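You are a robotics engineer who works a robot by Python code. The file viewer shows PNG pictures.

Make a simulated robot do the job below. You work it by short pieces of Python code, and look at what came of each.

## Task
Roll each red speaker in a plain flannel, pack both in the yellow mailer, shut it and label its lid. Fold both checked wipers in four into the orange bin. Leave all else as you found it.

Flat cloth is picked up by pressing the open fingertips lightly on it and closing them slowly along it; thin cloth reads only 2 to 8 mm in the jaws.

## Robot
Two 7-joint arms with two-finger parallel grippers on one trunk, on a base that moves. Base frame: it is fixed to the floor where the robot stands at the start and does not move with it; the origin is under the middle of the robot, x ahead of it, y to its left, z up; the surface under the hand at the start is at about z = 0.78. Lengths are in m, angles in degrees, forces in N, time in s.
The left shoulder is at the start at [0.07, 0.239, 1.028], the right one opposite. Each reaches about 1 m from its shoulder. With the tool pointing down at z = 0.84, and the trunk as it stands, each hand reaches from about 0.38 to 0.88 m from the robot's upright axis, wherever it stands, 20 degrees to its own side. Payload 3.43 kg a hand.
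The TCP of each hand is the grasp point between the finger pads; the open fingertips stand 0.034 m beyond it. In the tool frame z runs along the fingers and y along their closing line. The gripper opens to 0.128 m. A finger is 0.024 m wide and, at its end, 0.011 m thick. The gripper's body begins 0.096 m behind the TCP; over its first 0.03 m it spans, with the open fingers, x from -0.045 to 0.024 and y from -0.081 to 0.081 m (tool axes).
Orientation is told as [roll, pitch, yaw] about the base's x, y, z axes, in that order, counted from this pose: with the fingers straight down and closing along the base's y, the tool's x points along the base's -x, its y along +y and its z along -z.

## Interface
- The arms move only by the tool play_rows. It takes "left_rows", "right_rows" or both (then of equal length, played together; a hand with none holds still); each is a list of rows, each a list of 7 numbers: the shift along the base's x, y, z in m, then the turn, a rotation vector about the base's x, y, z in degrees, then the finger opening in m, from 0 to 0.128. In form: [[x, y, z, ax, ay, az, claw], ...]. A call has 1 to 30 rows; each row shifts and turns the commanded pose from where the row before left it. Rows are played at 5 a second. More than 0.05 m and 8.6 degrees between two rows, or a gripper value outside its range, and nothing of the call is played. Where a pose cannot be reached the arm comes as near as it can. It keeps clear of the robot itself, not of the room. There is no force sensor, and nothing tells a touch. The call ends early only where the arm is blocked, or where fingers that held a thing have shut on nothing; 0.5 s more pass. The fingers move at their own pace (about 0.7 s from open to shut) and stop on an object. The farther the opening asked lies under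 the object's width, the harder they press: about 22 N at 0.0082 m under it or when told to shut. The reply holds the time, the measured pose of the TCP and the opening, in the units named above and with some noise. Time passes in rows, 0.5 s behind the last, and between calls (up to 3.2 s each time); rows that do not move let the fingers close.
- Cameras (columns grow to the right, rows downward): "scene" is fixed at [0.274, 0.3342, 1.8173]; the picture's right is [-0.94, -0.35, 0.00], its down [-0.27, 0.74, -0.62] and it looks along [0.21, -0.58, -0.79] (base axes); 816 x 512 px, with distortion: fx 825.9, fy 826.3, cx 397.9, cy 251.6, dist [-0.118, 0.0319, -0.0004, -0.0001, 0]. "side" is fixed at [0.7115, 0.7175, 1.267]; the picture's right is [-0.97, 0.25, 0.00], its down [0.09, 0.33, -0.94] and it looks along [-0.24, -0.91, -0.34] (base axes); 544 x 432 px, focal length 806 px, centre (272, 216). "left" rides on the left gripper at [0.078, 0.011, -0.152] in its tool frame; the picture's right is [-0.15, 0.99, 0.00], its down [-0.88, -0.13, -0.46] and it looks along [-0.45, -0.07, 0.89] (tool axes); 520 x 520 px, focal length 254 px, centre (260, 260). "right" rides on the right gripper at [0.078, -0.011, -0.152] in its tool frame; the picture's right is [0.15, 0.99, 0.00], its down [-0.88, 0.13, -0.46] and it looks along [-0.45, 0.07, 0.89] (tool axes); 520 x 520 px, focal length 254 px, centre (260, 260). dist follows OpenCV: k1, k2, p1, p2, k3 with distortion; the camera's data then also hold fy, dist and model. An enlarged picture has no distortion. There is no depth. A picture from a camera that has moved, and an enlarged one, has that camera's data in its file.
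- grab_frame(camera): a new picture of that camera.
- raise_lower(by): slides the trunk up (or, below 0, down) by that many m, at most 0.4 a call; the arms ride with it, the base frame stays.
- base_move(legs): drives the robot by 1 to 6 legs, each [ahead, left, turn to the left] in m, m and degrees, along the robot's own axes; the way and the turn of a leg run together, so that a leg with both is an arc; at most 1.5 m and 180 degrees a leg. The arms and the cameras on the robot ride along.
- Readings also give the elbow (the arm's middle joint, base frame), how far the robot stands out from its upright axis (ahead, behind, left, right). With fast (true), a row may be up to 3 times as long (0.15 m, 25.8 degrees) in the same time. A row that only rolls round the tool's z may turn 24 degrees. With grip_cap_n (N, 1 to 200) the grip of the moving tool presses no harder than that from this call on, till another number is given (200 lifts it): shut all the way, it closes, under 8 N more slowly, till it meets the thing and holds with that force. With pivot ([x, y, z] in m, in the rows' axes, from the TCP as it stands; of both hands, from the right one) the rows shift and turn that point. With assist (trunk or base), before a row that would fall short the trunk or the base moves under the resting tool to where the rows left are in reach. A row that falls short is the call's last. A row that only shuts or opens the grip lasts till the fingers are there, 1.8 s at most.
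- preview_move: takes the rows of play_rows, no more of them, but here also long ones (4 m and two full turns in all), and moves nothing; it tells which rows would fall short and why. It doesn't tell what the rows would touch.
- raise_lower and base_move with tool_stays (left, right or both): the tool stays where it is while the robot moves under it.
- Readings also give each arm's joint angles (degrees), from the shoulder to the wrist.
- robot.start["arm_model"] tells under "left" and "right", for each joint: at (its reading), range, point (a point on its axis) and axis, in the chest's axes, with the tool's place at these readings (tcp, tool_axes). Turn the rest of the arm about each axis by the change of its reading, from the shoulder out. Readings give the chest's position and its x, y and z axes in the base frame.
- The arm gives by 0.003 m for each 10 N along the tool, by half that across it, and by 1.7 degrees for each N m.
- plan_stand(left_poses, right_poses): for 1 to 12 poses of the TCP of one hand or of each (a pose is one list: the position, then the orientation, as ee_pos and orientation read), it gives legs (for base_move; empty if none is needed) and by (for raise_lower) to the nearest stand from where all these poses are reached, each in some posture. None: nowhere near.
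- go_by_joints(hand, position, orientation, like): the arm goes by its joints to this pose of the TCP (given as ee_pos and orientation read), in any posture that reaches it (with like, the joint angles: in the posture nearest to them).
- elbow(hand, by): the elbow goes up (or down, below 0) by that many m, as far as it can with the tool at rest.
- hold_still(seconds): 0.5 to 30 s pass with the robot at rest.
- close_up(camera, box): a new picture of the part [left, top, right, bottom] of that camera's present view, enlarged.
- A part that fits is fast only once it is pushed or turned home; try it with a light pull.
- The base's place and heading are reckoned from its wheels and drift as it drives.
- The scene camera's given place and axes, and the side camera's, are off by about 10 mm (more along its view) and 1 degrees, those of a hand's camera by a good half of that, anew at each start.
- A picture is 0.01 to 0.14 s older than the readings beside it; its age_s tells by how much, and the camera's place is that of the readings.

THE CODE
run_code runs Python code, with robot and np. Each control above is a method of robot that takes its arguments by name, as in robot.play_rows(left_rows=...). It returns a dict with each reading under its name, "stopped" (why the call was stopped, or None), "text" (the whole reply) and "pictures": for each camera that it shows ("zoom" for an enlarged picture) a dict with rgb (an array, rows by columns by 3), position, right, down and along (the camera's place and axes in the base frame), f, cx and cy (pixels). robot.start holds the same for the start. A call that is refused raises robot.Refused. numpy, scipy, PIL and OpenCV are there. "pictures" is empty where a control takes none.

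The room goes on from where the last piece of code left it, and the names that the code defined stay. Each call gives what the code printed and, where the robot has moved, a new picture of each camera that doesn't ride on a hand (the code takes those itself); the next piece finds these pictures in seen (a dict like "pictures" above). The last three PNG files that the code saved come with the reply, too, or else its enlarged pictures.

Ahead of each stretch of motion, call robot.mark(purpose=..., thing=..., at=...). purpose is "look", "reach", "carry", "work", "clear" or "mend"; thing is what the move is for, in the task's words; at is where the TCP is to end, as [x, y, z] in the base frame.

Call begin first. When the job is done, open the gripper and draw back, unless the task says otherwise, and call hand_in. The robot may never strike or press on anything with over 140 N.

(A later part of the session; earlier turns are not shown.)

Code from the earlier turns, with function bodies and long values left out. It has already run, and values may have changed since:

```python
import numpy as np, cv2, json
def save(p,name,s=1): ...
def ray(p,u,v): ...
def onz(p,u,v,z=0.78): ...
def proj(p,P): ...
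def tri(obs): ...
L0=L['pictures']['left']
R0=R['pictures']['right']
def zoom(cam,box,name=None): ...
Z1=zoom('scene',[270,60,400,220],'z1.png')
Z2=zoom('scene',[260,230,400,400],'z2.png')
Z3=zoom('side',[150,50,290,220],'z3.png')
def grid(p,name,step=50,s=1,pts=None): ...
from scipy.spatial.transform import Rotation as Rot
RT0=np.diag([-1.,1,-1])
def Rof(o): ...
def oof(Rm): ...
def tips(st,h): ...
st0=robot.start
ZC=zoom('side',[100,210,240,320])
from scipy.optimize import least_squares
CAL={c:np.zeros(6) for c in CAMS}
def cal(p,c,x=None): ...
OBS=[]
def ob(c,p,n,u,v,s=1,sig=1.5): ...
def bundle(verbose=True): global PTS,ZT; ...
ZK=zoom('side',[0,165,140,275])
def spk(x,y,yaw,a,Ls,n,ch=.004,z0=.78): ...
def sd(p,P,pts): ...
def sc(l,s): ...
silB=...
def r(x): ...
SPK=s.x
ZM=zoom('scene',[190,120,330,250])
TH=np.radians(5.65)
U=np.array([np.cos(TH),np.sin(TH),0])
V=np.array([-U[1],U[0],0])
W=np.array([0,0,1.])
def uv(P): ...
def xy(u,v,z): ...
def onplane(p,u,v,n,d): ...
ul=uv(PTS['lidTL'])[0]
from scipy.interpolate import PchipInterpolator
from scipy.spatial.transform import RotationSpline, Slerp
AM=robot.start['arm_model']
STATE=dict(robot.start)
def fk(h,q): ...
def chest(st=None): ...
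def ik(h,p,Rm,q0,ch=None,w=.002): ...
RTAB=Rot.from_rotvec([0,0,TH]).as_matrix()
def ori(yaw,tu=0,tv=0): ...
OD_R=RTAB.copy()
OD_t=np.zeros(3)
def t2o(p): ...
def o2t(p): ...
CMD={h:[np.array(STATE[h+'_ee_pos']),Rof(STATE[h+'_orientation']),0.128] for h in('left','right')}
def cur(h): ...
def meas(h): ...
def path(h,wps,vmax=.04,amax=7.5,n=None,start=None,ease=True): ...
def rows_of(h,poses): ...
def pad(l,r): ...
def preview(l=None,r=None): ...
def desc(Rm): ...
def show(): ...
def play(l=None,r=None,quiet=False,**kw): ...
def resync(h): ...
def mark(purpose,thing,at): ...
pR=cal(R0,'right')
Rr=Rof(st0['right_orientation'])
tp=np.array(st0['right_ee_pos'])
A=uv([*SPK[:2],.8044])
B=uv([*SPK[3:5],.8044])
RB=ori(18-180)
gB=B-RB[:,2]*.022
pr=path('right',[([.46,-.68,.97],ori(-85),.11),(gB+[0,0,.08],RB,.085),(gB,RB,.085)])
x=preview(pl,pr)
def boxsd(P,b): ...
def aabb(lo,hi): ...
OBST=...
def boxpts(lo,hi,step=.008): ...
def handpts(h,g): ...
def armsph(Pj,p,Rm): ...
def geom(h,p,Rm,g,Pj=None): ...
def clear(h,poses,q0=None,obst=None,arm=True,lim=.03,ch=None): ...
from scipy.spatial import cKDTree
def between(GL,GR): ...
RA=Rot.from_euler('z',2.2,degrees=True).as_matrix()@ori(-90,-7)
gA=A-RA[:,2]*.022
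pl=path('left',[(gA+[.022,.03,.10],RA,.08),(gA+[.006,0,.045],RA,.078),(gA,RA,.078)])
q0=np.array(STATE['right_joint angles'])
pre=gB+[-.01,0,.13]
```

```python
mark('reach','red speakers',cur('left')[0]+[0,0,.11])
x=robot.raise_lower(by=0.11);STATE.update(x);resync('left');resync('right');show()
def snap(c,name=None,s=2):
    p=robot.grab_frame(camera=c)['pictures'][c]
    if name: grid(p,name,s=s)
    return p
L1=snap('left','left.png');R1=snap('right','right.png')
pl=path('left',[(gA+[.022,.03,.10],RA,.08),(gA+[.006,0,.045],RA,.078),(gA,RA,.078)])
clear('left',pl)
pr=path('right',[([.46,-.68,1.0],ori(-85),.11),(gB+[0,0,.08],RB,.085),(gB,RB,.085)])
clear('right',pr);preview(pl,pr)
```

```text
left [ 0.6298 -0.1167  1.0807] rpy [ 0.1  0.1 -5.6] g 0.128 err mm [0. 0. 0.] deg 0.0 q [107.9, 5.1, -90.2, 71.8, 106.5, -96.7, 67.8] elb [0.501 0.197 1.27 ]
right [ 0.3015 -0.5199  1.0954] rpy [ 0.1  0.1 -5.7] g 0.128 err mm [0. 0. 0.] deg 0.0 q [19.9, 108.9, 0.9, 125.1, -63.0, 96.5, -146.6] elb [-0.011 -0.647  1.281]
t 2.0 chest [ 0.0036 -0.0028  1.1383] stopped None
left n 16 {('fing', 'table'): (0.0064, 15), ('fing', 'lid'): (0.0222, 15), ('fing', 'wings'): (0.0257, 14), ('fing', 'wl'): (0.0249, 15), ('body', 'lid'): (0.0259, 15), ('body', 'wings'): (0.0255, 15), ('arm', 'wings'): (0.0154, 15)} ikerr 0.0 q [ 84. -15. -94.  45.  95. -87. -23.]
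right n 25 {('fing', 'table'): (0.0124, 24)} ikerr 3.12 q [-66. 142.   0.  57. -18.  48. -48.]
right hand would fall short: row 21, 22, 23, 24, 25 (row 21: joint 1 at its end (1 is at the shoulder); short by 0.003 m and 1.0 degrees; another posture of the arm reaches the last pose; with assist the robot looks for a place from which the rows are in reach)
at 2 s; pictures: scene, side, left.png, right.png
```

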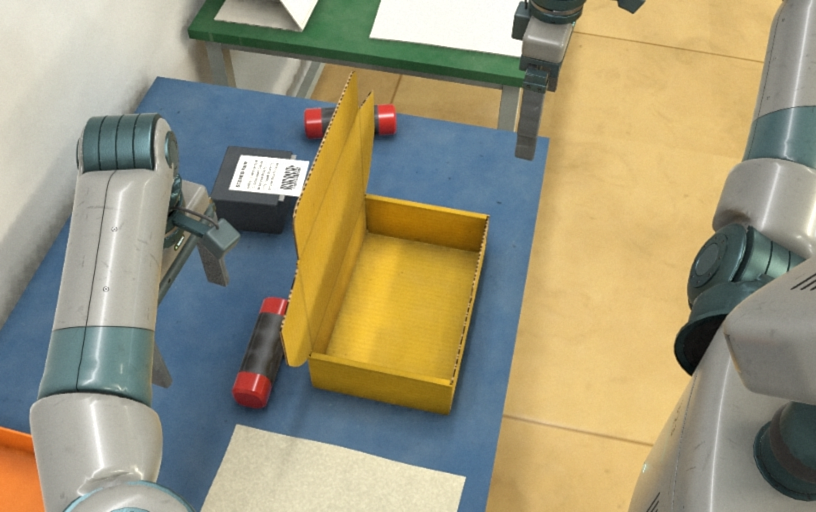

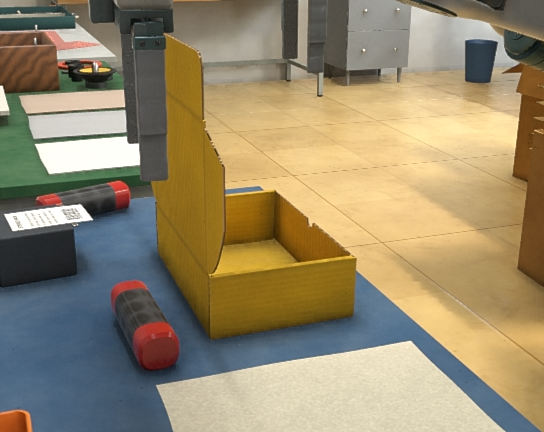

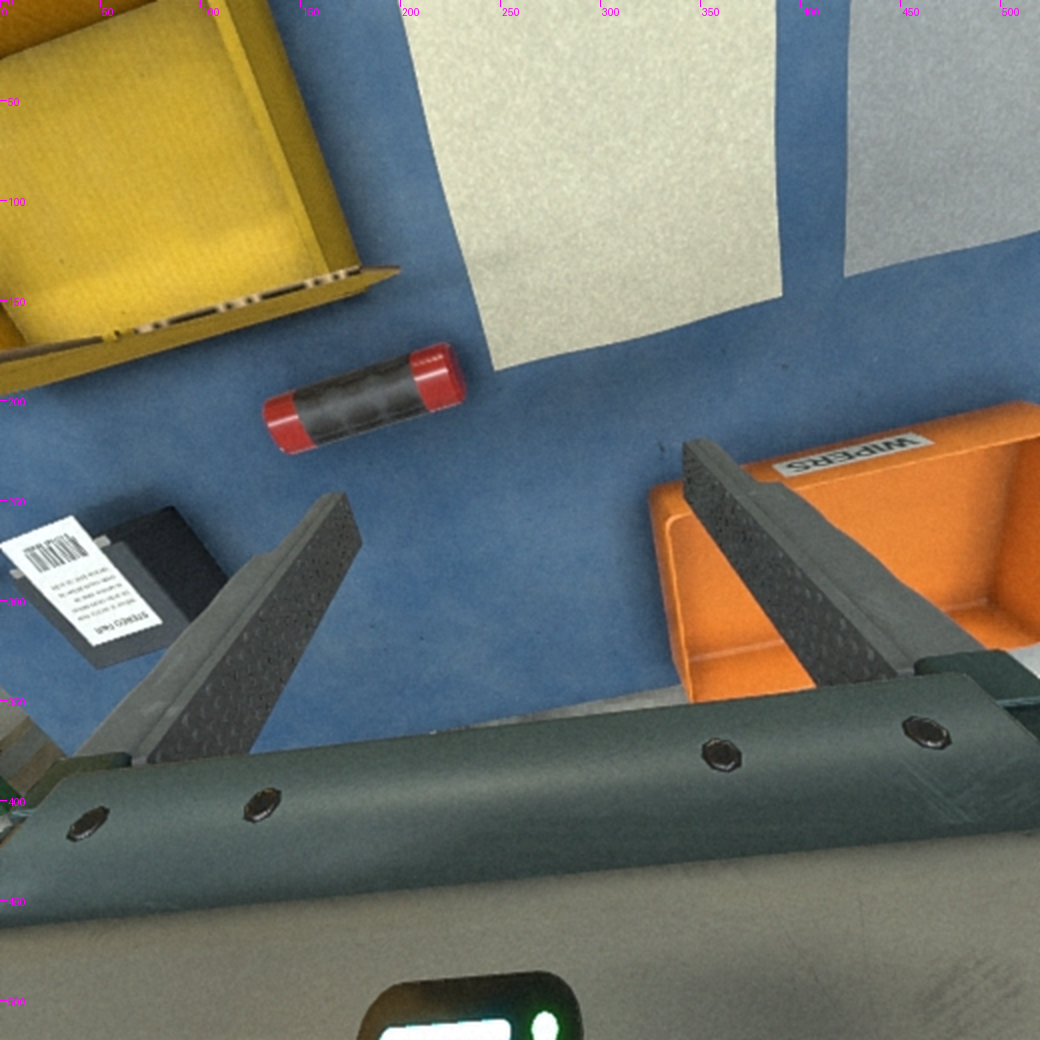

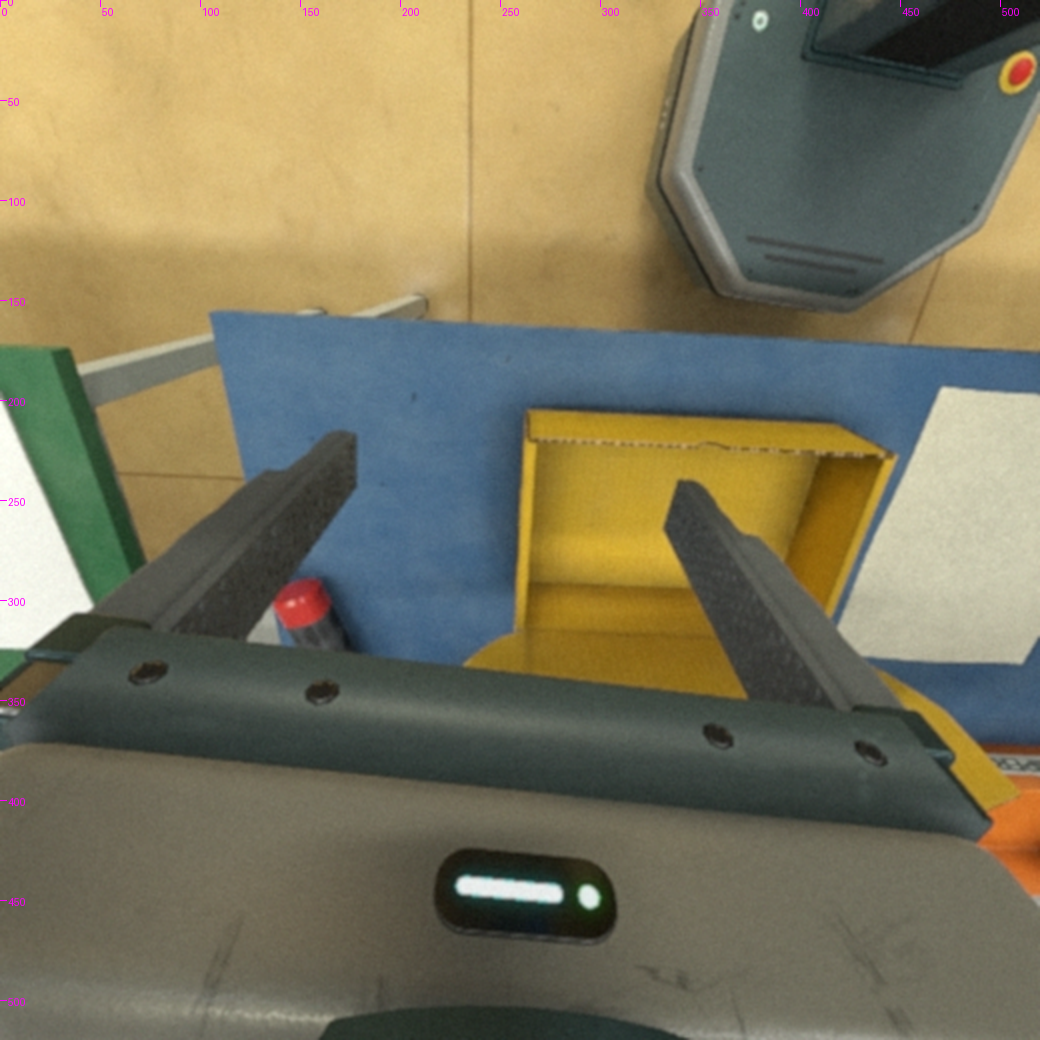

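```python
ob('left',L1,'cFR',494,371,2,.8);ob('right',R1,'cNR',942,387,2,.8);ob('right',R1,'TFL',897,456,2,.8);ob('right',R1,'t3',414,397,2,.8);ob('right',R1,'t5',508,358,2,.8);ob('right',R1,'tc',211,312,2,.8)
ob('left',L1,'wingL1',400,269,2,1);ob('right',R1,'wingL1',1021,793,2,1)
ob('left',L1,'lab0',93,646,2,.8);ob('left',L1,'lab1',162,622,2,.8);ob('left',L1,'lab2',1,543,2,1);ob('left',L1,'lab3',73,516,2,.8);ob('side',ZK,'lab3',721,432,2)
ob('left',L1,'cFL',782,296,2,.8);ob('left',L0,'cFL',864,306,2,.8);ob('right',R1,'cFL',1022,664,2,1)
ob('left',L1,'gFR',844,277,2,.8);ob('left',L0,'gFR',948,282,2,.8)
bundle()
for n in PTS: print(n,uv(PTS[n]))
OBST['wings']=aabb([.538,-.578,.865],[.543,-.151,1.022]);OBST['wings2']=aabb([.538,-.54,.865],[.543,-.19,1.04])
RA=Rot.from_euler('z',2.2,degrees=True).as_matrix()@ori(-90,-9);gA=A-RA[:,2]*.022
pl=path('left',[(gA+[.025,.03,.12],RA,.08),(gA+[.007,0,.045],RA,.076),(gA,RA,.076)])
clear('left',pl,lim=.04)
q0=np.array(STATE['right_joint angles']);pre=gB+[-.01,0,.12]
for like in([100,40,-80,55,-75,97,0],[80,40,-60,55,-75,97,0],[110,40,-100,55,-75,97,0]):
    q,e,Pj=ik('right',t2o(pre),OD_R@RB,np.array(like,float));print(q.round(0),round(e,3),o2t(Pj[3]))
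    c,C=chest();tr_=[];m=9
    for t in np.linspace(0,1,21):
        a,b,Pj,_=fk('right',q0+(q-q0)*t);p=o2t(C@a+c);tr_.append(p)
        G=geom('right',p,OD_R.T@C@b,.128,(C@Pj.T).T+c)
        m=min(m,min((boxsd(S[:,:3],b_)-S[:,3]).min() for S in G.values() for b_ in OBST.values()))
    print(np.array(tr_)[::4].round(3).tolist(),m)
```

```text
rms 1.5057556473259097 ZT 0.7807159057933754 sd 0.0011138734068601832
 bad left wingL1 [-18.5157   0.2386]
scene [0.0054 0.0057 0.0039] [-0.2883  1.0133  0.9992]
side [-0.0012  0.0041  0.0039] [-0.0478 -0.0594 -0.6554]
left [ 0.0003 -0.0041  0.006 ] [0.2453 0.1575 0.3265]
right [ 0.002  -0.0009 -0.0043] [-0.3911 -0.1821 -0.1353]
BFL [ 0.3658 -0.1793  0.7811]
BRL [ 0.5593 -0.1595  0.7815]
TFL [ 0.3656 -0.1793  0.8655]
TFR [ 0.3948 -0.4766  0.864 ]
TRL [ 0.5588 -0.1607  0.8642]
cFL [0.6124 0.1633 0.7862]
cFR [ 0.6367 -0.0719  0.7805]
cNR [ 0.3185 -0.1     0.7811]
gFR [0.6069 0.2147 0.7803]
lab0 [ 0.8108 -0.4764  0.8555]
lab1 [ 0.7958 -0.4029  0.8548]
lab2 [ 0.6995 -0.4997  0.8547]
lab3 [ 0.6847 -0.4246  0.8547]
lidTL [ 0.5603 -0.1744  1.0533]
t1 [ 0.5263 -0.1412  0.7807]
t2 [ 0.6521 -0.0706  0.7807]
t3 [ 0.3984 -0.5792  0.7808]
t4 [ 0.4915 -0.6054  0.7806]
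t5 [ 0.3526 -0.4979  0.7807]
tc [ 0.3507 -0.7564  0.7808]
wingL1 [ 0.5524 -0.097   1.0205]
wingL2 [ 0.5525 -0.0981  0.9464]
BFL [ 0.3463 -0.2144  0.7811]
BRL [ 0.5409 -0.2138  0.7815]
TFL [ 0.3461 -0.2145  0.8655]
TFR [ 0.3459 -0.5132  0.864 ]
TRL [ 0.5402 -0.215   0.8642]
cFL [0.6255 0.1022 0.7862]
cFR [ 0.6265 -0.1343  0.7805]
cNR [ 0.3071 -0.1309  0.7811]
gFR [0.6251 0.1539 0.7803]
lab0 [ 0.76   -0.5539  0.8555]
lab1 [ 0.7523 -0.4793  0.8548]
lab2 [ 0.6469 -0.5661  0.8547]
lab3 [ 0.6396 -0.4899  0.8547]
lidTL [ 0.5404 -0.2287  1.0533]
t1 [ 0.5099 -0.1923  0.7807]
t2 [ 0.642  -0.1345  0.7807]
t3 [ 0.3394 -0.6156  0.7808]
t4 [ 0.4295 -0.6508  0.7806]
t5 [ 0.3018 -0.5302  0.7807]
tc [ 0.2745 -0.7873  0.7808]
wingL1 [ 0.5401 -0.1509  1.0205]
wingL2 [ 0.5402 -0.152   0.9464]
left n 16 {('fing', 'table'): (0.0049, 15), ('fing', 'lid'): (0.0243, 15), ('fing', 'wings'): (0.0285, 14), ('fing', 'wl'): (0.0268, 15), ('fing', 'wings2'): (0.0285, 14), ('body', 'lid'): (0.0302, 15), ('body', 'wings'): (0.0299, 15), ('body', 'wings2'): (0.0299, 15), ('arm', 'wings'): (0.0288, 15), ('arm', 'wings2'): (0.0339, 15)} ikerr 0.0 q [ 84. -16. -94.  41.  96. -88. -25.]
[ 95.  52. -91.  41. -90.  94. -35.] 0.001 [ 0.3011 -0.5909  1.1609]
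[[0.298, -0.518, 1.098], [0.354, -0.594, 1.056], [0.418, -0.646, 0.986], [0.489, -0.669, 0.923], [0.558, -0.686, 0.899], [0.612, -0.722, 0.946]] 0.04346633201778577
[  89.   52.  -76.   41. -100.   98.  -36.] 0.001 [ 0.3035 -0.5898  1.1413]
[[0.298, -0.518, 1.098], [0.358, -0.602, 1.066], [0.42, -0.663, 1.005], [0.49, -0.692, 0.944], [0.558, -0.705, 0.916], [0.612, -0.722, 0.946]] 0.05873116959859237
[ 100.   52. -105.   41.  -81.   90.  -36.] 0.001 [ 0.301  -0.5894  1.1784]
[[0.298, -0.518, 1.098], [0.352, -0.587, 1.046], [0.417, -0.629, 0.969], [0.489, -0.646, 0.903], [0.558, -0.668, 0.883], [0.612, -0.722, 0.946]] 0.028998237443503674
at 2 s; pictures: none, as the robot has not moved
```

```python
OBS[:]=[o for o in OBS if not(o[1] is L1 and isinstance(o[2],str) and o[2]=='wingL1')];bundle(False);print(ZT)
def goj(h,p,Rm,like):
    x=robot.go_by_joints(hand=h,position=[float(v) for v in t2o(p)],orientation=[float(v) for v in oof(OD_R@Rm)],like=[float(v) for v in like])
    STATE.update(x);CMD[h]=[t2o(p),OD_R@Rm,CMD[h][2]];show()
mark('reach','far red speaker',pre)
goj('right',pre,RB,[89,52,-76,41,-100,98,-36])
R2=snap('right')
def T(p,c):
    "calibrated picture with its camera in the table frame"
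    q=cal(p,c)
    if c in('scene','side'): A_,t_=RTAB,np.zeros(3)
    else: A_,t_=p.get('od',(OD_R,OD_t))
    q['position']=A_.T@(q['position']-t_)
    for k in('right','down','along'): q[k]=A_.T@q[k]
    return q
grid(R2,'right.png',s=2,pts=proj(cal(R2,'right'),spk(*SPK[3:6],*SPK[6:10])[::4]))
```

```text
0.7804625106151717
left [ 0.6295 -0.1166  1.0815] rpy [ 0.1  0.1 -5.6] g 0.128 err mm [-0.3  0.   0.8] deg 0.0 q [108.1, 5.1, -90.1, 72.0, 106.7, -96.9, 68.0] elb [0.5   0.197 1.271]
right [ 0.6122 -0.7215  0.9469] rpy [   0.    -0.2 -161.7] g 0.128 err mm [-0.   0.2  0.5] deg 0.3 q [88.8, 52.9, -74.7, 43.3, -101.3, 99.1, -34.5] elb [ 0.297 -0.594  1.14 ]
t 6.7 chest [ 0.0049 -0.003   1.1368] stopped None
at 7 s; pictures: scene, side, right.png
```

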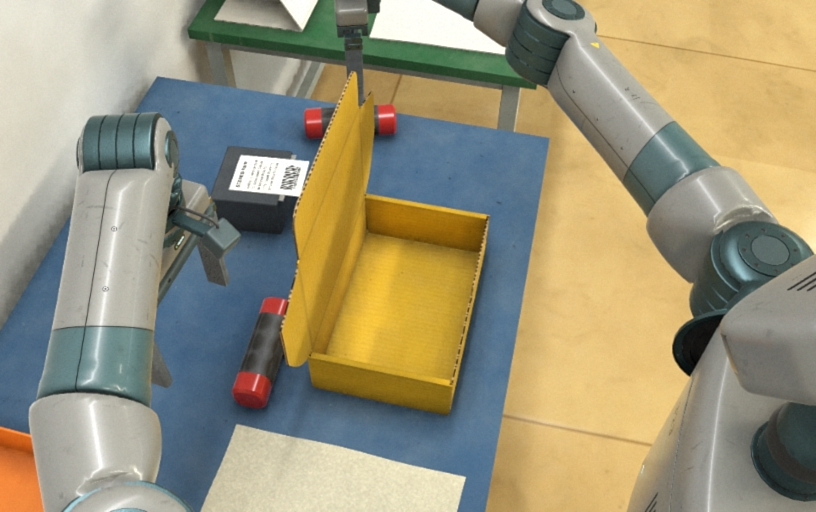

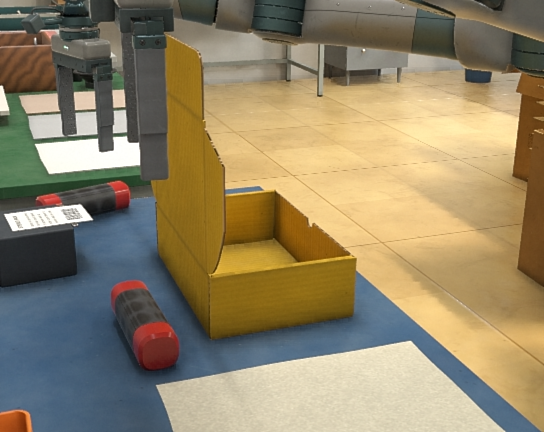

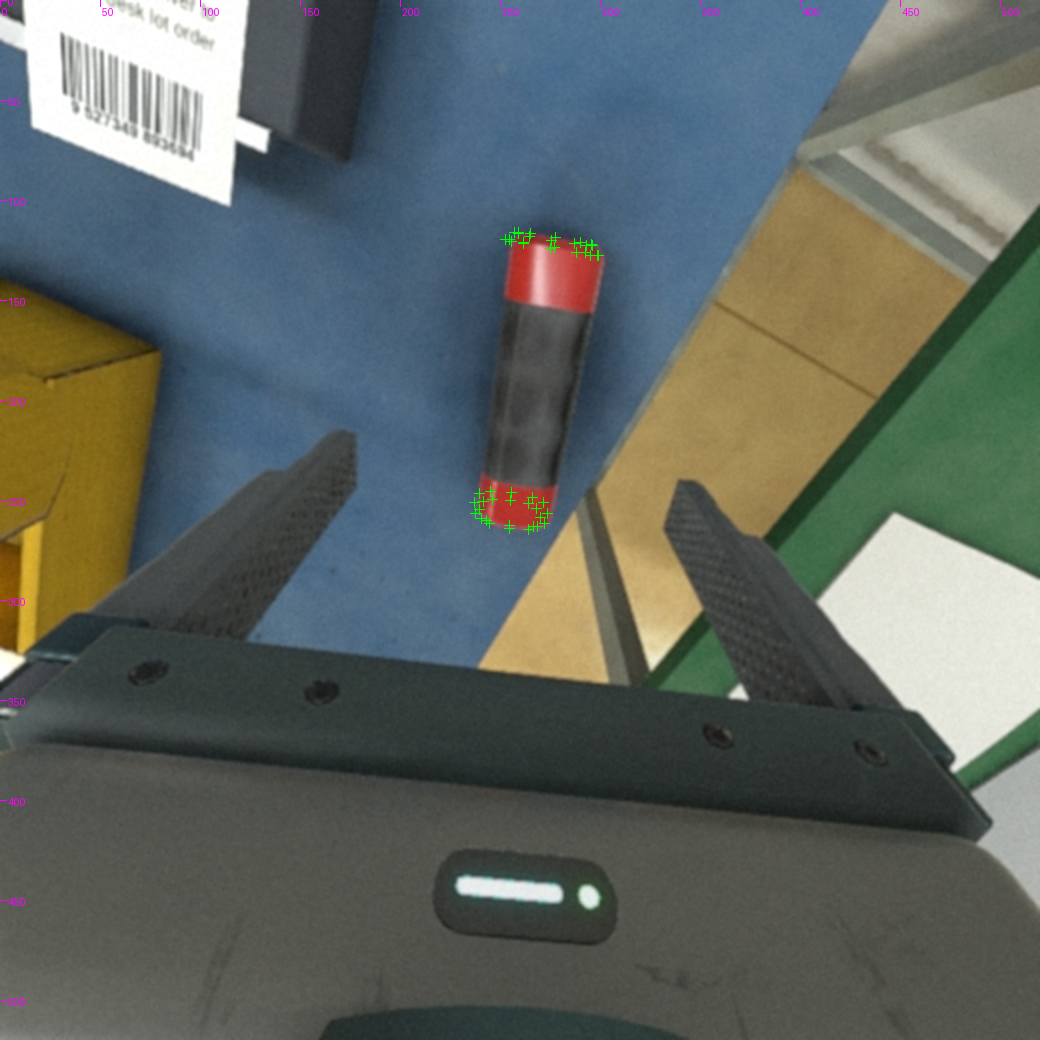

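```python
ob('right',R2,'lab2',230,206,2,.8);ob('right',R2,'lab3',32,126,2,.8);ob('right',R2,'BRR',162,352,2,.8)
OBS.pop()
bundle(False);print(ZT,CAL['right'])
silB2=silB+[(cal(R2,'right'),sc([(510,245),(505,300),(483,475),(480,505),(515,529),(553,510),(557,485),(596,312),(603,262),(555,238)],2))]
s=least_squares(lambda x:np.concatenate([sd(p,spk(*x,*SPK[6:10]),q)*(2 if i==2 else .4) for i,(p,q) in enumerate(silB2)]),SPK[3:6],x_scale=[.01,.01,.1])
print(s.x,np.degrees(s.x[2]),SPK[3:6])
B=uv([*s.x[:2],.8046]);RB=ori(np.degrees(s.x[2]-TH)-180);gB=B-RB[:,2]*.021
pl=path('left',[(gA+[.025,.03,.12],RA,.08),(gA+[.007,0,.045],RA,.076),(gA+[0,0,.0005],RA,.076)])
pr=path('right',[(gB+[0,0,.05],RB,.085),(gB,RB,.08)],n=len(pl))
preview(pl,pr)
mark('reach','red speakers',gA)
play(pl,pr)
L2=snap('left','left.png')
```

```text
0.7804901446946323 [ 0.0022 -0.0003 -0.0045 -0.0037 -0.0045 -0.0012]
[ 0.6915 -0.6591  0.4099] 23.48410065113052 [ 0.6903 -0.6569  0.4115]
every row is in reach
left [ 0.6212 -0.2408  0.8269] rpy [ -9.2   0.  -87.9] g 0.0771 err mm [-0.9  0.   0.3] deg 0.2 q [84.3, -14.5, -92.3, 44.5, 95.0, -88.8, -23.5] elb [0.483 0.054 1.093]
right [ 0.6231 -0.7243  0.8258] rpy [  -0.2    0.2 -162. ] g 0.0813 err mm [-0.1 -0.3  0.2] deg 0.3 q [78.6, 49.6, -74.3, 36.5, -99.8, 87.9, -37.5] elb [ 0.312 -0.578  1.083]
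t 10.5 chest [ 0.0051 -0.0036  1.1341] stopped None
at 11 s; pictures: scene, side, left.png
```

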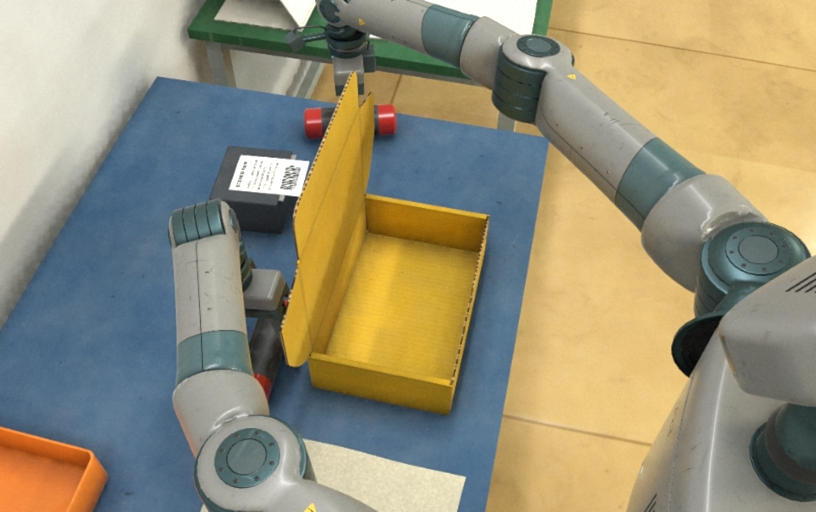

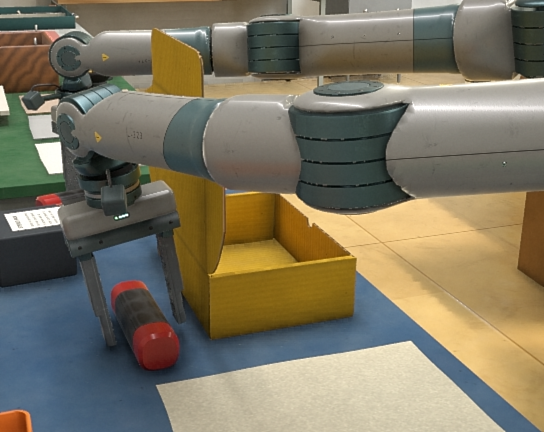

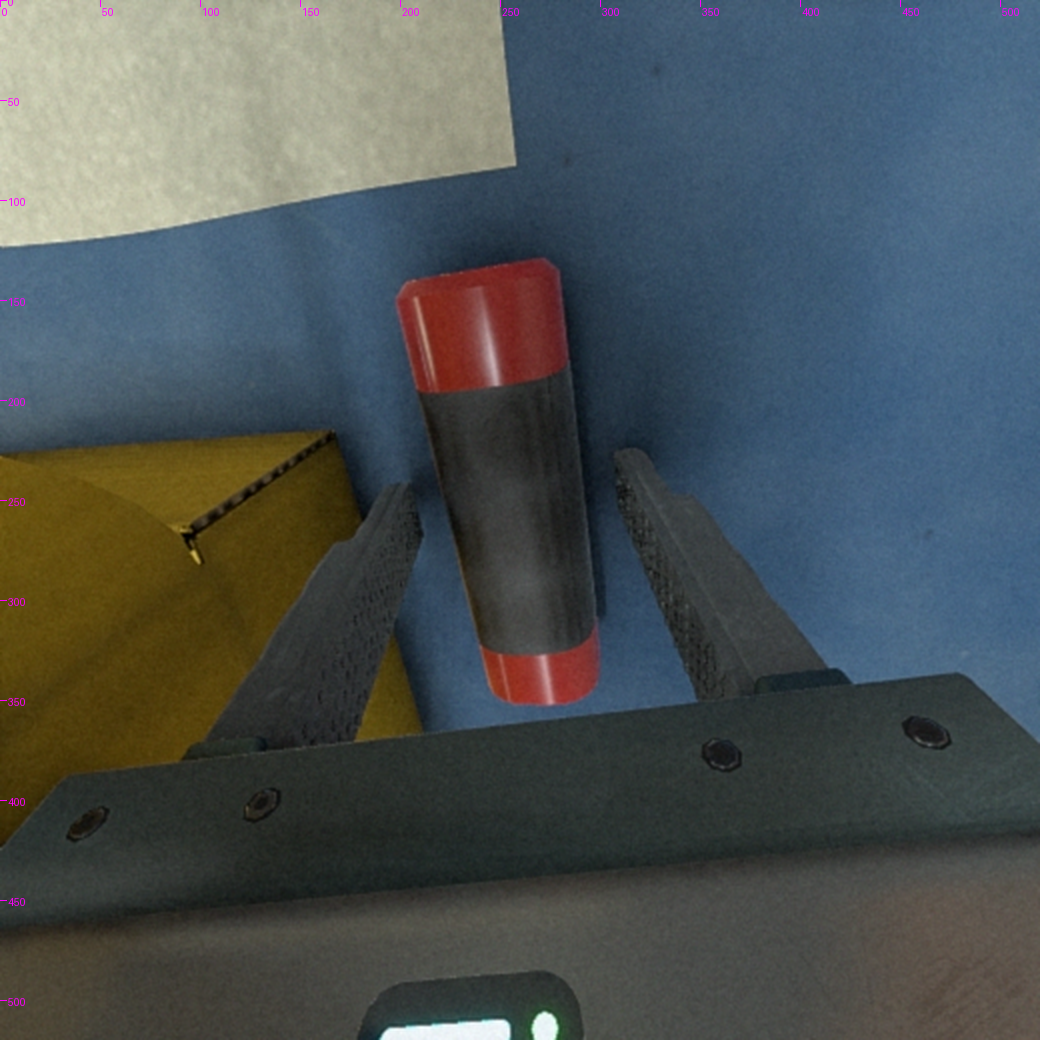

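```python
for n,u,v in(('cFR',516,165),('t2',567,160),('BRL',335,432)): ob('left',L2,n,u,v,2,1)
bundle(False);print(ZT,CAL['left'])
def hold(h,g,n=1):
    p,Rm,_=cur(h);return [(p,Rm,g)]*n
play(hold('left',.036),hold('right',.036))
RV=ori(-90)
pl=path('left',[(gA+[.008,.015,.04],RA,None),([.63,-.09,.92],ori(-90,-5),None),([.575,.085,.98],ori(-95.65),None)])
pr=path('right',[(gB+[-.004,0,.05],RB,None),([.49,-.71,.95],ori(-130),None),([.38,-.52,.98],ori(-95.65),None)])
GL,ql=clear('left',pl,lim=.04);GR,qr=clear('right',pr,lim=.06);preview(pl,pr)
chn=(t2o([-.12+.004,.13,1.135]),RTAB)
for h,q,vs in(('left',ql,(.07,.357,.272)),('right',qr,(-.10,.187,-.014))):
    for v in vs:
        for u,z,t in((.33,.815,0),(.40,.92,-10),(.51,.86,-35),(.67,.86,0)):
            q2,e,Pj=ik(h,t2o([u,v,z]),OD_R@ori(-90,t),q,chn);print(h,v,u,q2.round(0),round(e,2),o2t(Pj[3]).round(2))
```

```text
0.780689969973967 [ 0.0012 -0.0036  0.0063  0.0074 -0.0001  0.0066]
left [ 0.6206 -0.2387  0.8276] rpy [ -9.3   0.1 -87.9] g 0.0504 err mm [-1.4  2.2  1. ] deg 0.3 q [84.3, -14.1, -92.2, 45.3, 94.9, -89.0, -23.1] elb [0.484 0.057 1.093]
right [ 0.6236 -0.7245  0.8258] rpy [  -0.3    0.1 -162. ] g 0.0486 err mm [ 0.4 -0.5  0.2] deg 0.3 q [78.7, 49.4, -74.3, 36.0, -99.8, 88.0, -37.9] elb [ 0.313 -0.578  1.084]
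t 12.2 chest [ 0.0054 -0.0036  1.134 ] stopped None
left n 12 {('fing', 'table'): (0.029, 0), ('body', 'lid'): (0.0353, 0), ('body', 'wings'): (0.0341, 4), ('body', 'wings2'): (0.0347, 0)} ikerr 0.0 q [ 97.  35. -87. 108.  98. -95. -16.]
right n 13 {('fing', 'table'): (0.035, 0)} ikerr 0.0 q [ 85.  83. -71. 122. -83. 103. -51.]
every row is in reach
left 0.07 0.33 [ 81.   9. -95. 111.  80. -88.  13.] 0.0 [0.37 0.4  1.07]
left 0.07 0.4 [ 91.   8. -89.  93. 101. -92.  -5.] 0.0 [0.38 0.4  1.14]
left 0.07 0.51 [  82.  -13.  -86.   25.  104. -113.  -49.] 0.01 [0.36 0.25 1.08]
left 0.07 0.67 [ 87. -18. -92.  10.  90. -85. -62.] 0.86 [0.35 0.21 1.11]
left 0.357 0.33 [ 81.  51. -95. 130.  78. -85.  -9.] 0.0 [0.24 0.68 1.09]
left 0.357 0.4 [ 91.  45. -89. 111. 101. -95. -23.] 0.0 [0.28 0.65 1.14]
left 0.357 0.51 [  83.   25.  -90.   59.  107. -113.  -52.] 0.0 [0.35 0.52 1.09]
left 0.357 0.67 [ 88.  21. -92.  51.  90. -86. -60.] 0.0 [0.36 0.49 1.12]
left 0.272 0.33 [ 81.  38. -94. 128.  78. -87.   1.] 0.0 [0.3  0.61 1.08]
left 0.272 0.4 [ 91.  35. -89. 109. 101. -94. -15.] 0.0 [0.32 0.59 1.14]
left 0.272 0.51 [  82.   17.  -89.   56.  108. -112.  -46.] 0.0 [0.37 0.46 1.08]
left 0.272 0.67 [ 88.  13. -92.  48.  90. -86. -55.] 0.0 [0.38 0.44 1.12]
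right -0.1 0.33 [  69.   51.  -79.  130. -104.   94.  -13.] 0.0 [ 0.23 -0.42  1.04]
right -0.1 0.4 [ 83.  45. -78. 111. -82. 102. -23.] 0.0 [ 0.27 -0.39  1.11]
right -0.1 0.51 [ 81.  25. -86.  59. -76. 115. -52.] 0.0 [ 0.35 -0.26  1.08]
right -0.1 0.67 [ 84.  21. -82.  51. -98.  91. -61.] 0.0 [ 0.36 -0.23  1.1 ]
right 0.187 0.33 [  71.   10.  -83.  112. -106.  100.   10.] 0.0 [ 0.36 -0.15  1.  ]
right 0.187 0.4 [ 85.   9. -81.  94. -84.  99.  -4.] 0.0 [ 0.38 -0.14  1.11]
right 0.187 0.51 [ 81. -11. -79.  28. -82. 115. -47.] 0.01 [0.36 0.01 1.08]
right 0.187 0.67 [ 86. -18. -85.  10. -97.  86. -62.] 0.67 [0.35 0.05 1.11]
right -0.014 0.33 [  69.   38.  -80.  129. -105.   97.   -2.] 0.0 [ 0.29 -0.35  1.02]
right -0.014 0.4 [ 84.  35. -79. 110. -82. 101. -14.] 0.0 [ 0.32 -0.33  1.1 ]
right -0.014 0.51 [ 80.  17. -83.  57. -77. 115. -46.] 0.0 [ 0.36 -0.2   1.07]
right -0.014 0.67 [ 84.  13. -83.  48. -98.  91. -56.] 0.0 [ 0.37 -0.18  1.1 ]
at 12 s; pictures: scene, side
```

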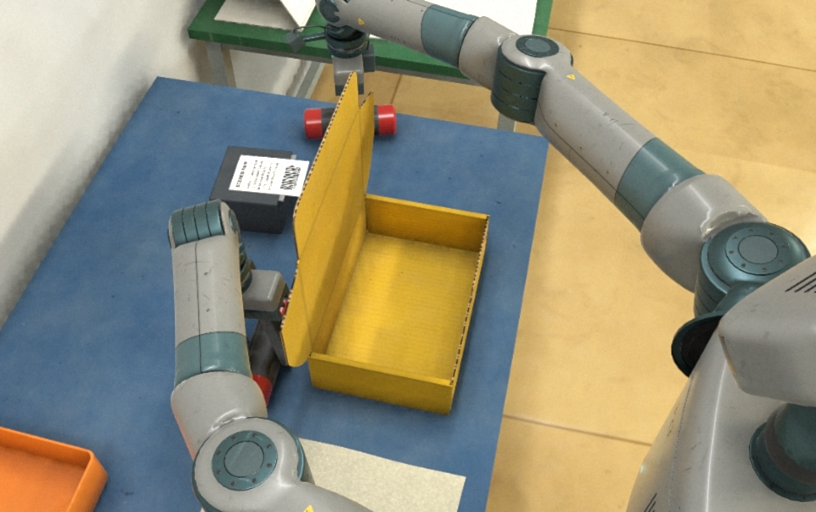

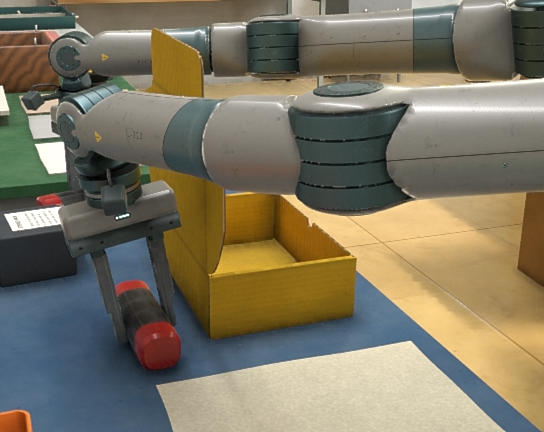

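```python
pl=path('left',[(gA+[.008,.015,.04],RA,None),([.63,-.09,.92],ori(-90,-5),None),([.55,.085,.98],ori(-95.65),None)],n=13)
mark('carry','red speakers',[.55,.085,.98])
play(pl,pr)
def base_to(u,v,hd=0,**kw):
    "drive to (u,v) in the table frame with heading hd"
    x,y,a=STATE['robot x, y, heading'];tg=t2o([u,v,0]);da=np.degrees(np.arctan2(OD_R[1,0],OD_R[0,0]))+hd-a
    d=Rot.from_euler('z',-a,degrees=True).apply([tg[0]-x,tg[1]-y,0])
    h=np.radians(da)/2
    if abs(h)>1e-4: d=Rot.from_euler('z',-h).apply(d)*h/np.sin(h)
    r=robot.base_move(legs=[[float(d[0]),float(d[1]),float(da)]],**kw);STATE.update(r)
    resync('left');resync('right');show();print('base',o2t([*STATE['robot x, y, heading'][:2],0]),STATE['robot x, y, heading'])
if not STATE['stopped'] and min(STATE['left_grip_width'],STATE['right_grip_width'])>.044:
    mark('carry','red speakers',[.45,.27,.98])
    base_to(-.09,.13)
L3=snap('left','left.png');R3=snap('right','right.png')
```

```text
left [0.548  0.0864 0.9814] rpy [ -0.2   0.1 -95.6] g 0.0504 err mm [-2.   1.4  1.4] deg 0.2 q [98.6, 35.7, -88.0, 113.4, 99.2, -93.6, -11.8] elb [0.475 0.418 1.193]
right [ 0.3799 -0.5192  0.9807] rpy [  0.1   0.  -95.8] g 0.0486 err mm [-0.1  0.8  0.7] deg 0.1 q [83.8, 83.2, -68.9, 122.2, -82.9, 102.8, -50.4] elb [ 0.086 -0.673  1.14 ]
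t 16.1 chest [ 0.0041 -0.0019  1.1364] stopped None
left [0.4469 0.2688 0.9813] rpy [ -0.2   0.1 -90. ] g 0.0504 err mm [0. 0. 0.] deg 0.0 q [98.6, 35.7, -88.0, 113.4, 99.2, -93.6, -11.8] elb [0.343 0.592 1.193]
right [ 0.3393 -0.3505  0.9802] rpy [ -0.2   0.1 -90.1] g 0.0486 err mm [0. 0. 0.] deg 0.0 q [83.7, 83.1, -68.9, 121.8, -82.7, 102.8, -50.5] elb [ 0.062 -0.532  1.139]
t 18.4 chest [-0.0856  0.1278  1.1365] stopped None
base [-0.092   0.1272  0.    ] [-0.1041, 0.1175, 5.5]
at 18 s; pictures: scene, side, left.png, right.png
```

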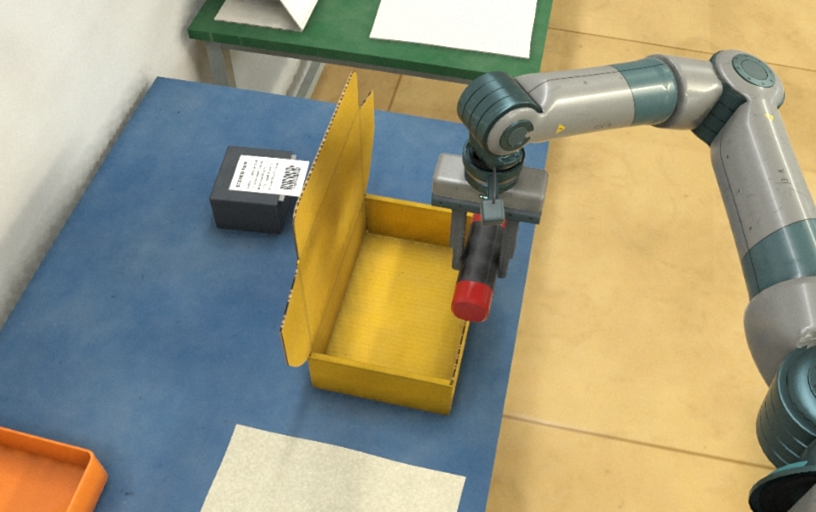

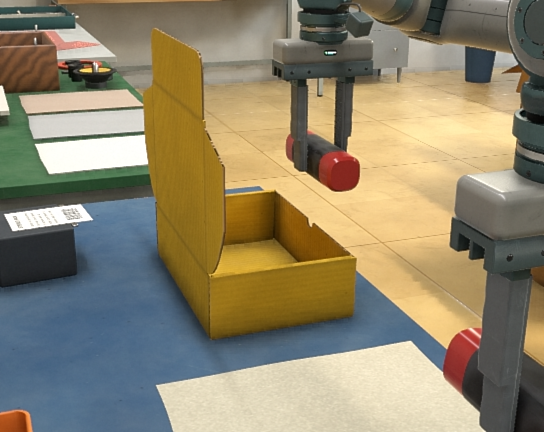

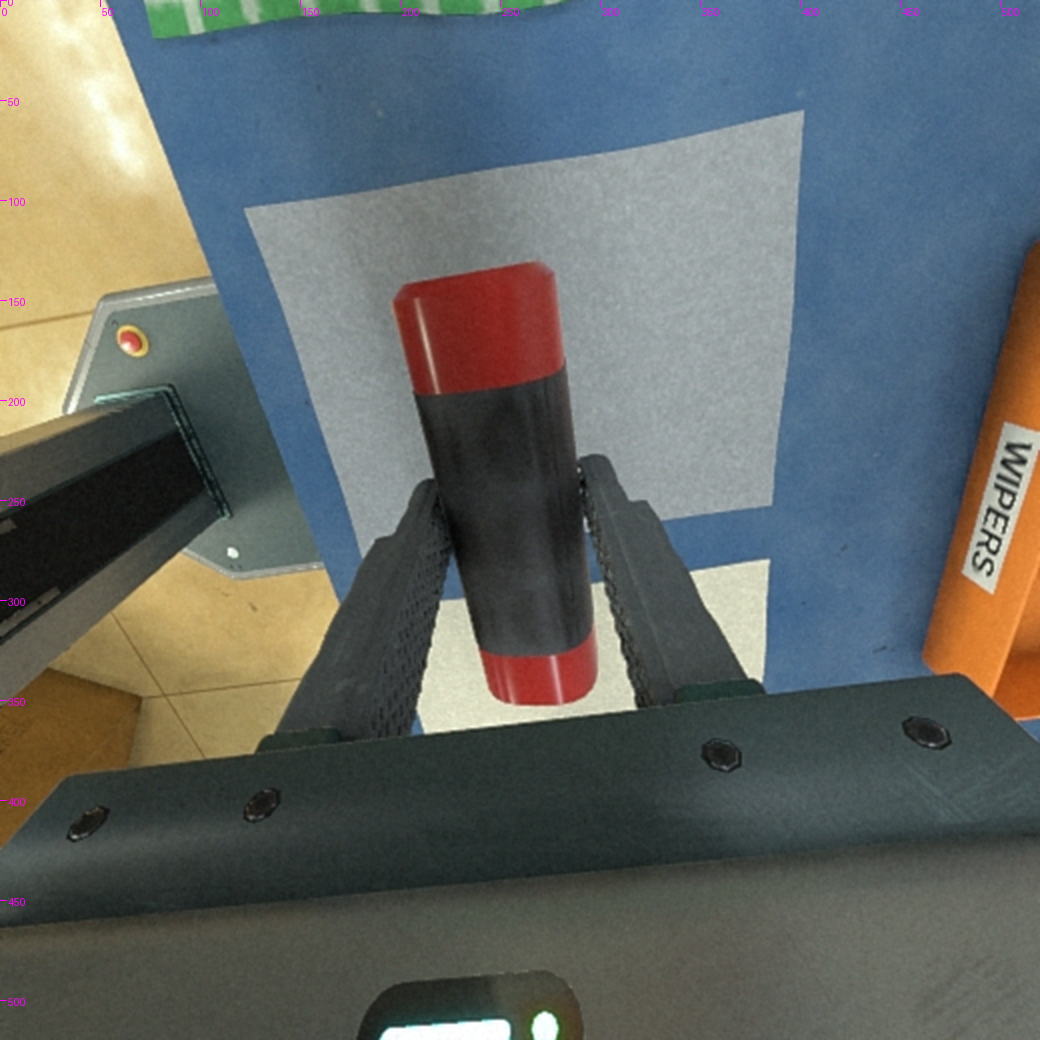

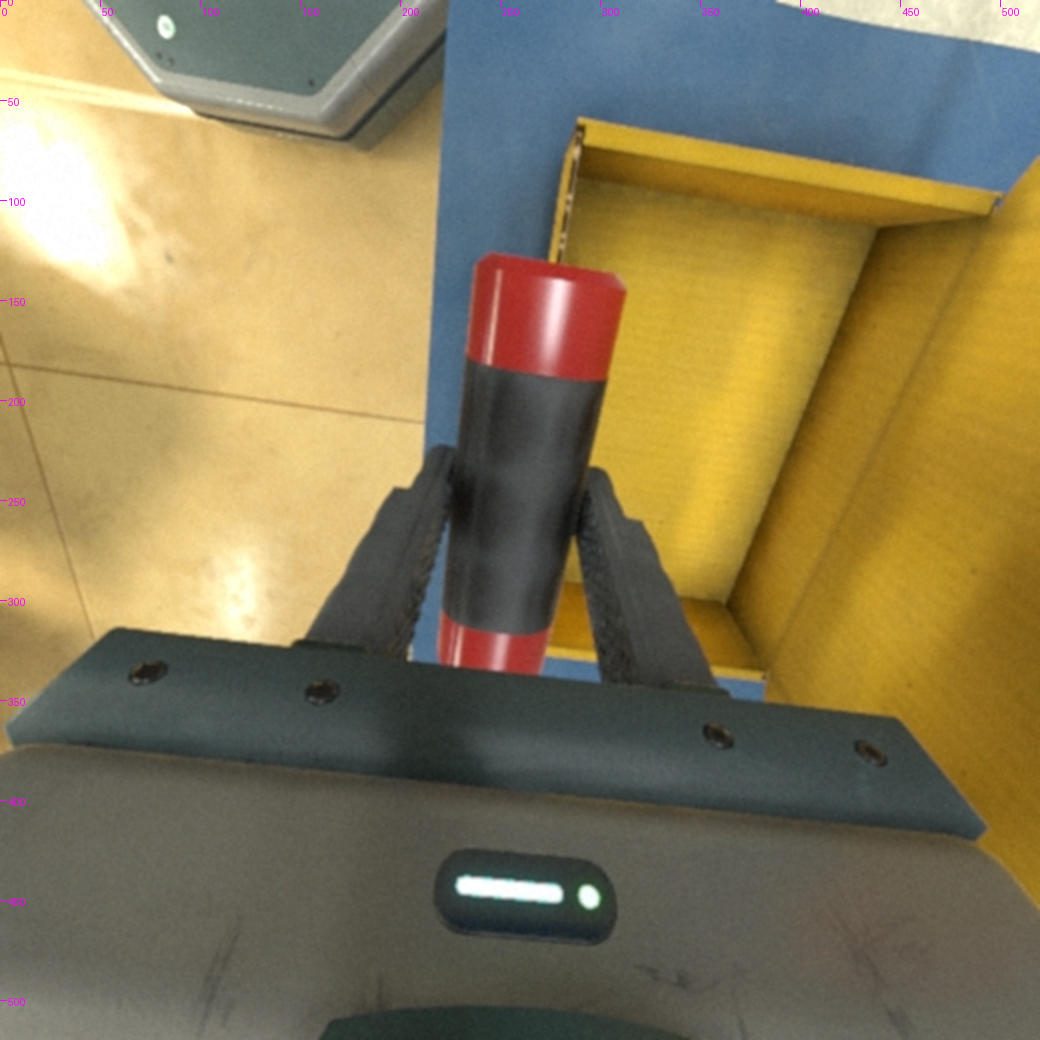

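```python
PT={n:uv(p) for n,p in PTS.items()}
def register(obs,apply=True):
    "obs: (cam,pic,table point,u,v) ; fits the odometry frame"
    global OD_R,OD_t
    b=np.array([*STATE['robot x, y, heading'][:2],0])
    def mk(x):
        Rz=Rot.from_rotvec([0,0,x[2]]).as_matrix();return Rz@OD_R,Rz@(OD_t-b)+b+[x[0],x[1],0]
    def r(x):
        A_,t_=mk(x)
        return np.concatenate([proj(cal(p,c),A_@np.array(P)+t_)[0]-[u,v] for c,p,P,u,v in obs]+[x/[.03,.03,.03]])
    s=least_squares(r,np.zeros(3),x_scale=.01);print('before',r(np.zeros(3))[:-3].round(1),'\nafter',r(s.x)[:-3].round(1),'\nshift',s.x[:2],np.degrees(s.x[2]))
    if apply: OD_R,OD_t=mk(s.x)
def h2(u,v,s=2): return ((u+.5)/s-.5,(v+.5)/s-.5)
register([('right',R3,PT['TFL'],*h2(578,117)),('right',R3,PT['TRL'],*h2(1003,194)),('left',L3,PT['gFR'],*h2(773,505)),('left',L3,[.626,.1045,.781],*h2(770,559))])
for n,a in dict(gNL=(244,208),gFL=(804,110),gFR=(773,505),gNmid=(362,555),gmidL=(520,168),cFL=(770,559),cNL=(425,733),wip=(154,39),wip2=(560,2),edge=(115,0),edge2=(345,620)).items(): print(n,onz(T(L3,'left'),*h2(*a),.781))
show()
ZN=zoom('side',[270,110,380,200]);grid(ZN,'z1.png',s=1.5)
```

```text
before [ 1.8  2.3 -0.8  2.9  1.9  3.7  2.1  4.1] 
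after [ 0.9 -0.2  0.1 -1.3 -0.6  1.8 -0.   2.4] 
shift [-0.0035 -0.0023] 0.4525297049021962
gNL [0.3101 0.4004 0.781 ]
gFL [0.6279 0.3949 0.781 ]
gFR [0.6254 0.1566 0.781 ]
gNmid [0.3083 0.1637 0.781 ]
gmidL [0.4719 0.3938 0.781 ]
cFL [0.6258 0.1089 0.781 ]
cNL [ 0.3092 -0.0376  0.781 ]
wip [0.2941 0.4787 0.781 ]
wip2 [0.503  0.4591 0.781 ]
edge [0.2818 0.4958 0.781 ]
edge2 [0.2752 0.1046 0.781 ]
left [0.4518 0.2664 0.9813] rpy [ -0.2   0.1 -90.4] g 0.0504 err mm [0. 0. 0.] deg 0.0 q [98.6, 35.7, -88.0, 113.4, 99.2, -93.6, -11.8] elb [0.35  0.591 1.193]
right [ 0.3393 -0.352   0.9802] rpy [ -0.2   0.1 -90.6] g 0.0486 err mm [0. 0. 0.] deg 0.0 q [83.7, 83.1, -68.9, 121.8, -82.7, 102.8, -50.5] elb [ 0.061 -0.531  1.139]
t 18.4 chest [-0.0819  0.1296  1.1365] stopped None
at 18 s; pictures: z1.png
```

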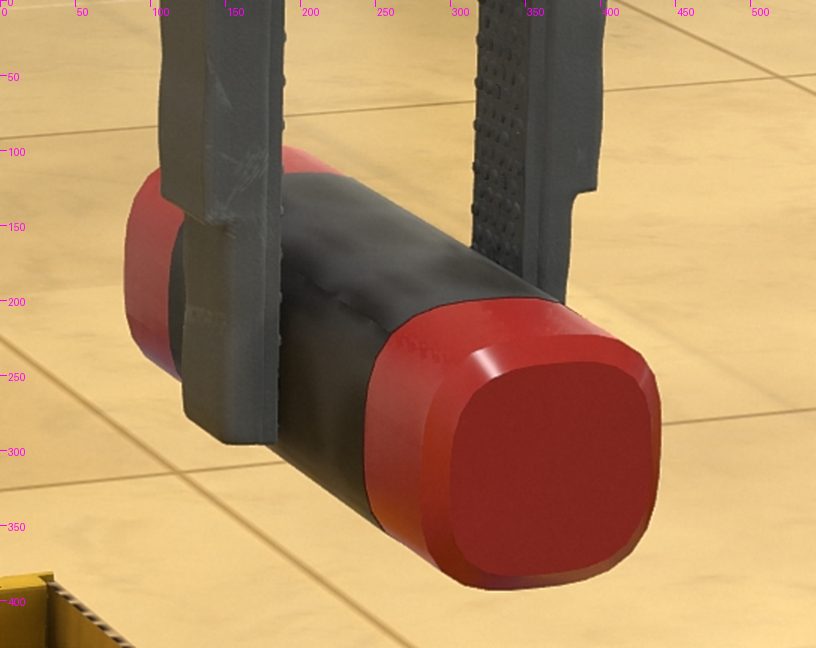

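```python
VC=-.0135;VG=.279;US=.451
RAp=ori(-90,-9);pA=np.array([US,VG-.001,.8068])-RAp[:,2]*.0225;pB=np.array([US,VC,.8066])-RV[:,2]*.021
pr=path('right',[([.41,-.13,.955],RV,None),(pB+[0,0,.035],RV,None),(pB,RV,None)])
pl=path('left',[(pA+[0,0,.03],RAp,None),(pA,RAp,None)],n=len(pr))
GL,_=clear('left',pl);GR,_=clear('right',pr,lim=.05);between(GL,GR);preview(pl,pr)
mark('carry','red speakers onto the flannels',pB)
play(pl,pr)
```

```text
left n 13 {('fing', 'table'): (0.0109, 12)} ikerr 0.0 q [ 85.  35. -95. 106.  93. -87. -19.]
right n 13 {('fing', 'table'): (0.0136, 12)} ikerr 0.0 q [  75.   35.  -82.  113. -102.   94.  -14.]
hand to hand (0.138, 10, 'arm', 'cam')
every row is in reach
left [0.4549 0.2779 0.8286] rpy [ -8.8  -0.3 -90. ] g 0.0504 err mm [ 0.4 -0.1 -0.4] deg 0.4 q [85.2, 35.4, -94.5, 106.9, 92.3, -86.5, -18.2] elb [0.354 0.588 1.103]
right [ 0.4508 -0.0139  0.828 ] rpy [  0.2   0.1 -90.1] g 0.0486 err mm [-0.2 -0.4  0.4] deg 0.2 q [75.0, 35.4, -81.4, 113.9, -101.7, 94.5, -13.3] elb [ 0.337 -0.333  1.046]
t 22.2 chest [-0.0806  0.131   1.136 ] stopped None
at 22 s; pictures: scene, side
```

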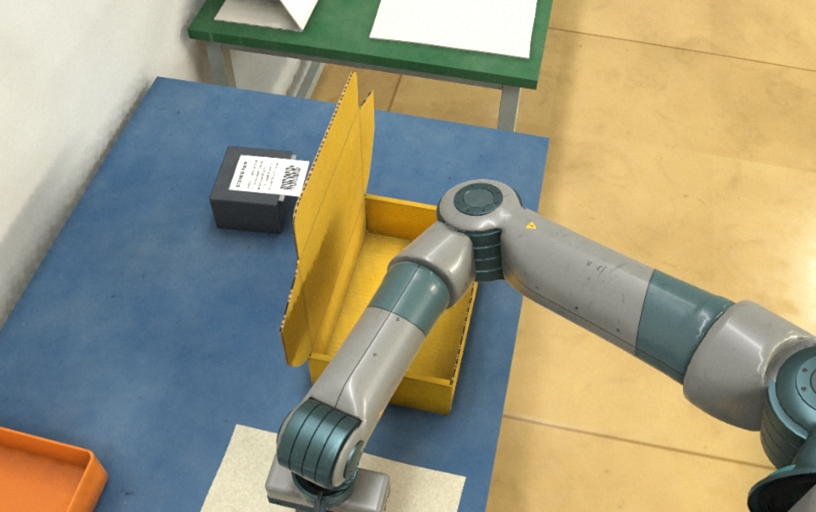

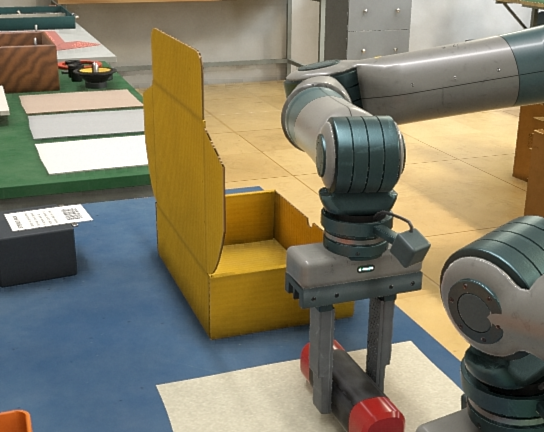

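```python
mark('clear','red speakers',pB+[0,0,.06])
l0=hold('left',.066);r0=hold('right',.066)
hl=np.array([.336,VC+.092,.835]);hr=np.array([.336,VC-.090,.835])
pl=l0+path('left',[(pA-RAp[:,2]*.058,RAp,.066),([.37,.14,.885],RV,.04),(hl,RV,.03)],start=l0[0])
pr=r0+path('right',[(pB+[0,0,.058],RV,.066),([.38,-.08,.885],RV,.04),(hr,RV,.03)],start=r0[0],n=len(pl)-1)
GL,_=clear('left',pl);GR,_=clear('right',pr,lim=.05);between(GL,GR);preview(pl,pr)
play(l0,r0,quiet=True)
mark('reach','cream flannel edge',hr)
play(pl[1:],pr[1:])
L4=snap('left','left.png');R4=snap('right','right.png')
```

```text
left n 11 {('fing', 'table'): (0.0086, 0)} ikerr 0.0 q [ 86.   9. -96. 117.  83. -86.  19.]
right n 11 {('fing', 'table'): (0.0136, 0)} ikerr 0.0 q [  72.   53.  -81.  136. -101.   94.   -9.]
hand to hand (0.032, 10, 'body', 'cam')
every row is in reach
left [0.3364 0.0786 0.8356] rpy [  0.   -0.2 -89.8] g 0.0316 err mm [0.4 0.1 0.6] deg 0.3 q [86.1, 9.9, -96.4, 118.3, 83.0, -85.4, 19.5] elb [0.412 0.408 1.103]
right [ 0.3356 -0.1039  0.8344] rpy [  0.1   0.3 -90. ] g 0.0307 err mm [-0.4 -0.4 -0.6] deg 0.3 q [71.1, 52.5, -79.4, 136.5, -101.5, 94.8, -8.1] elb [ 0.252 -0.432  1.049]
t 26.2 chest [-0.0817  0.1296  1.1357] stopped None
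at 26 s; pictures: scene, side, left.png, right.png
```

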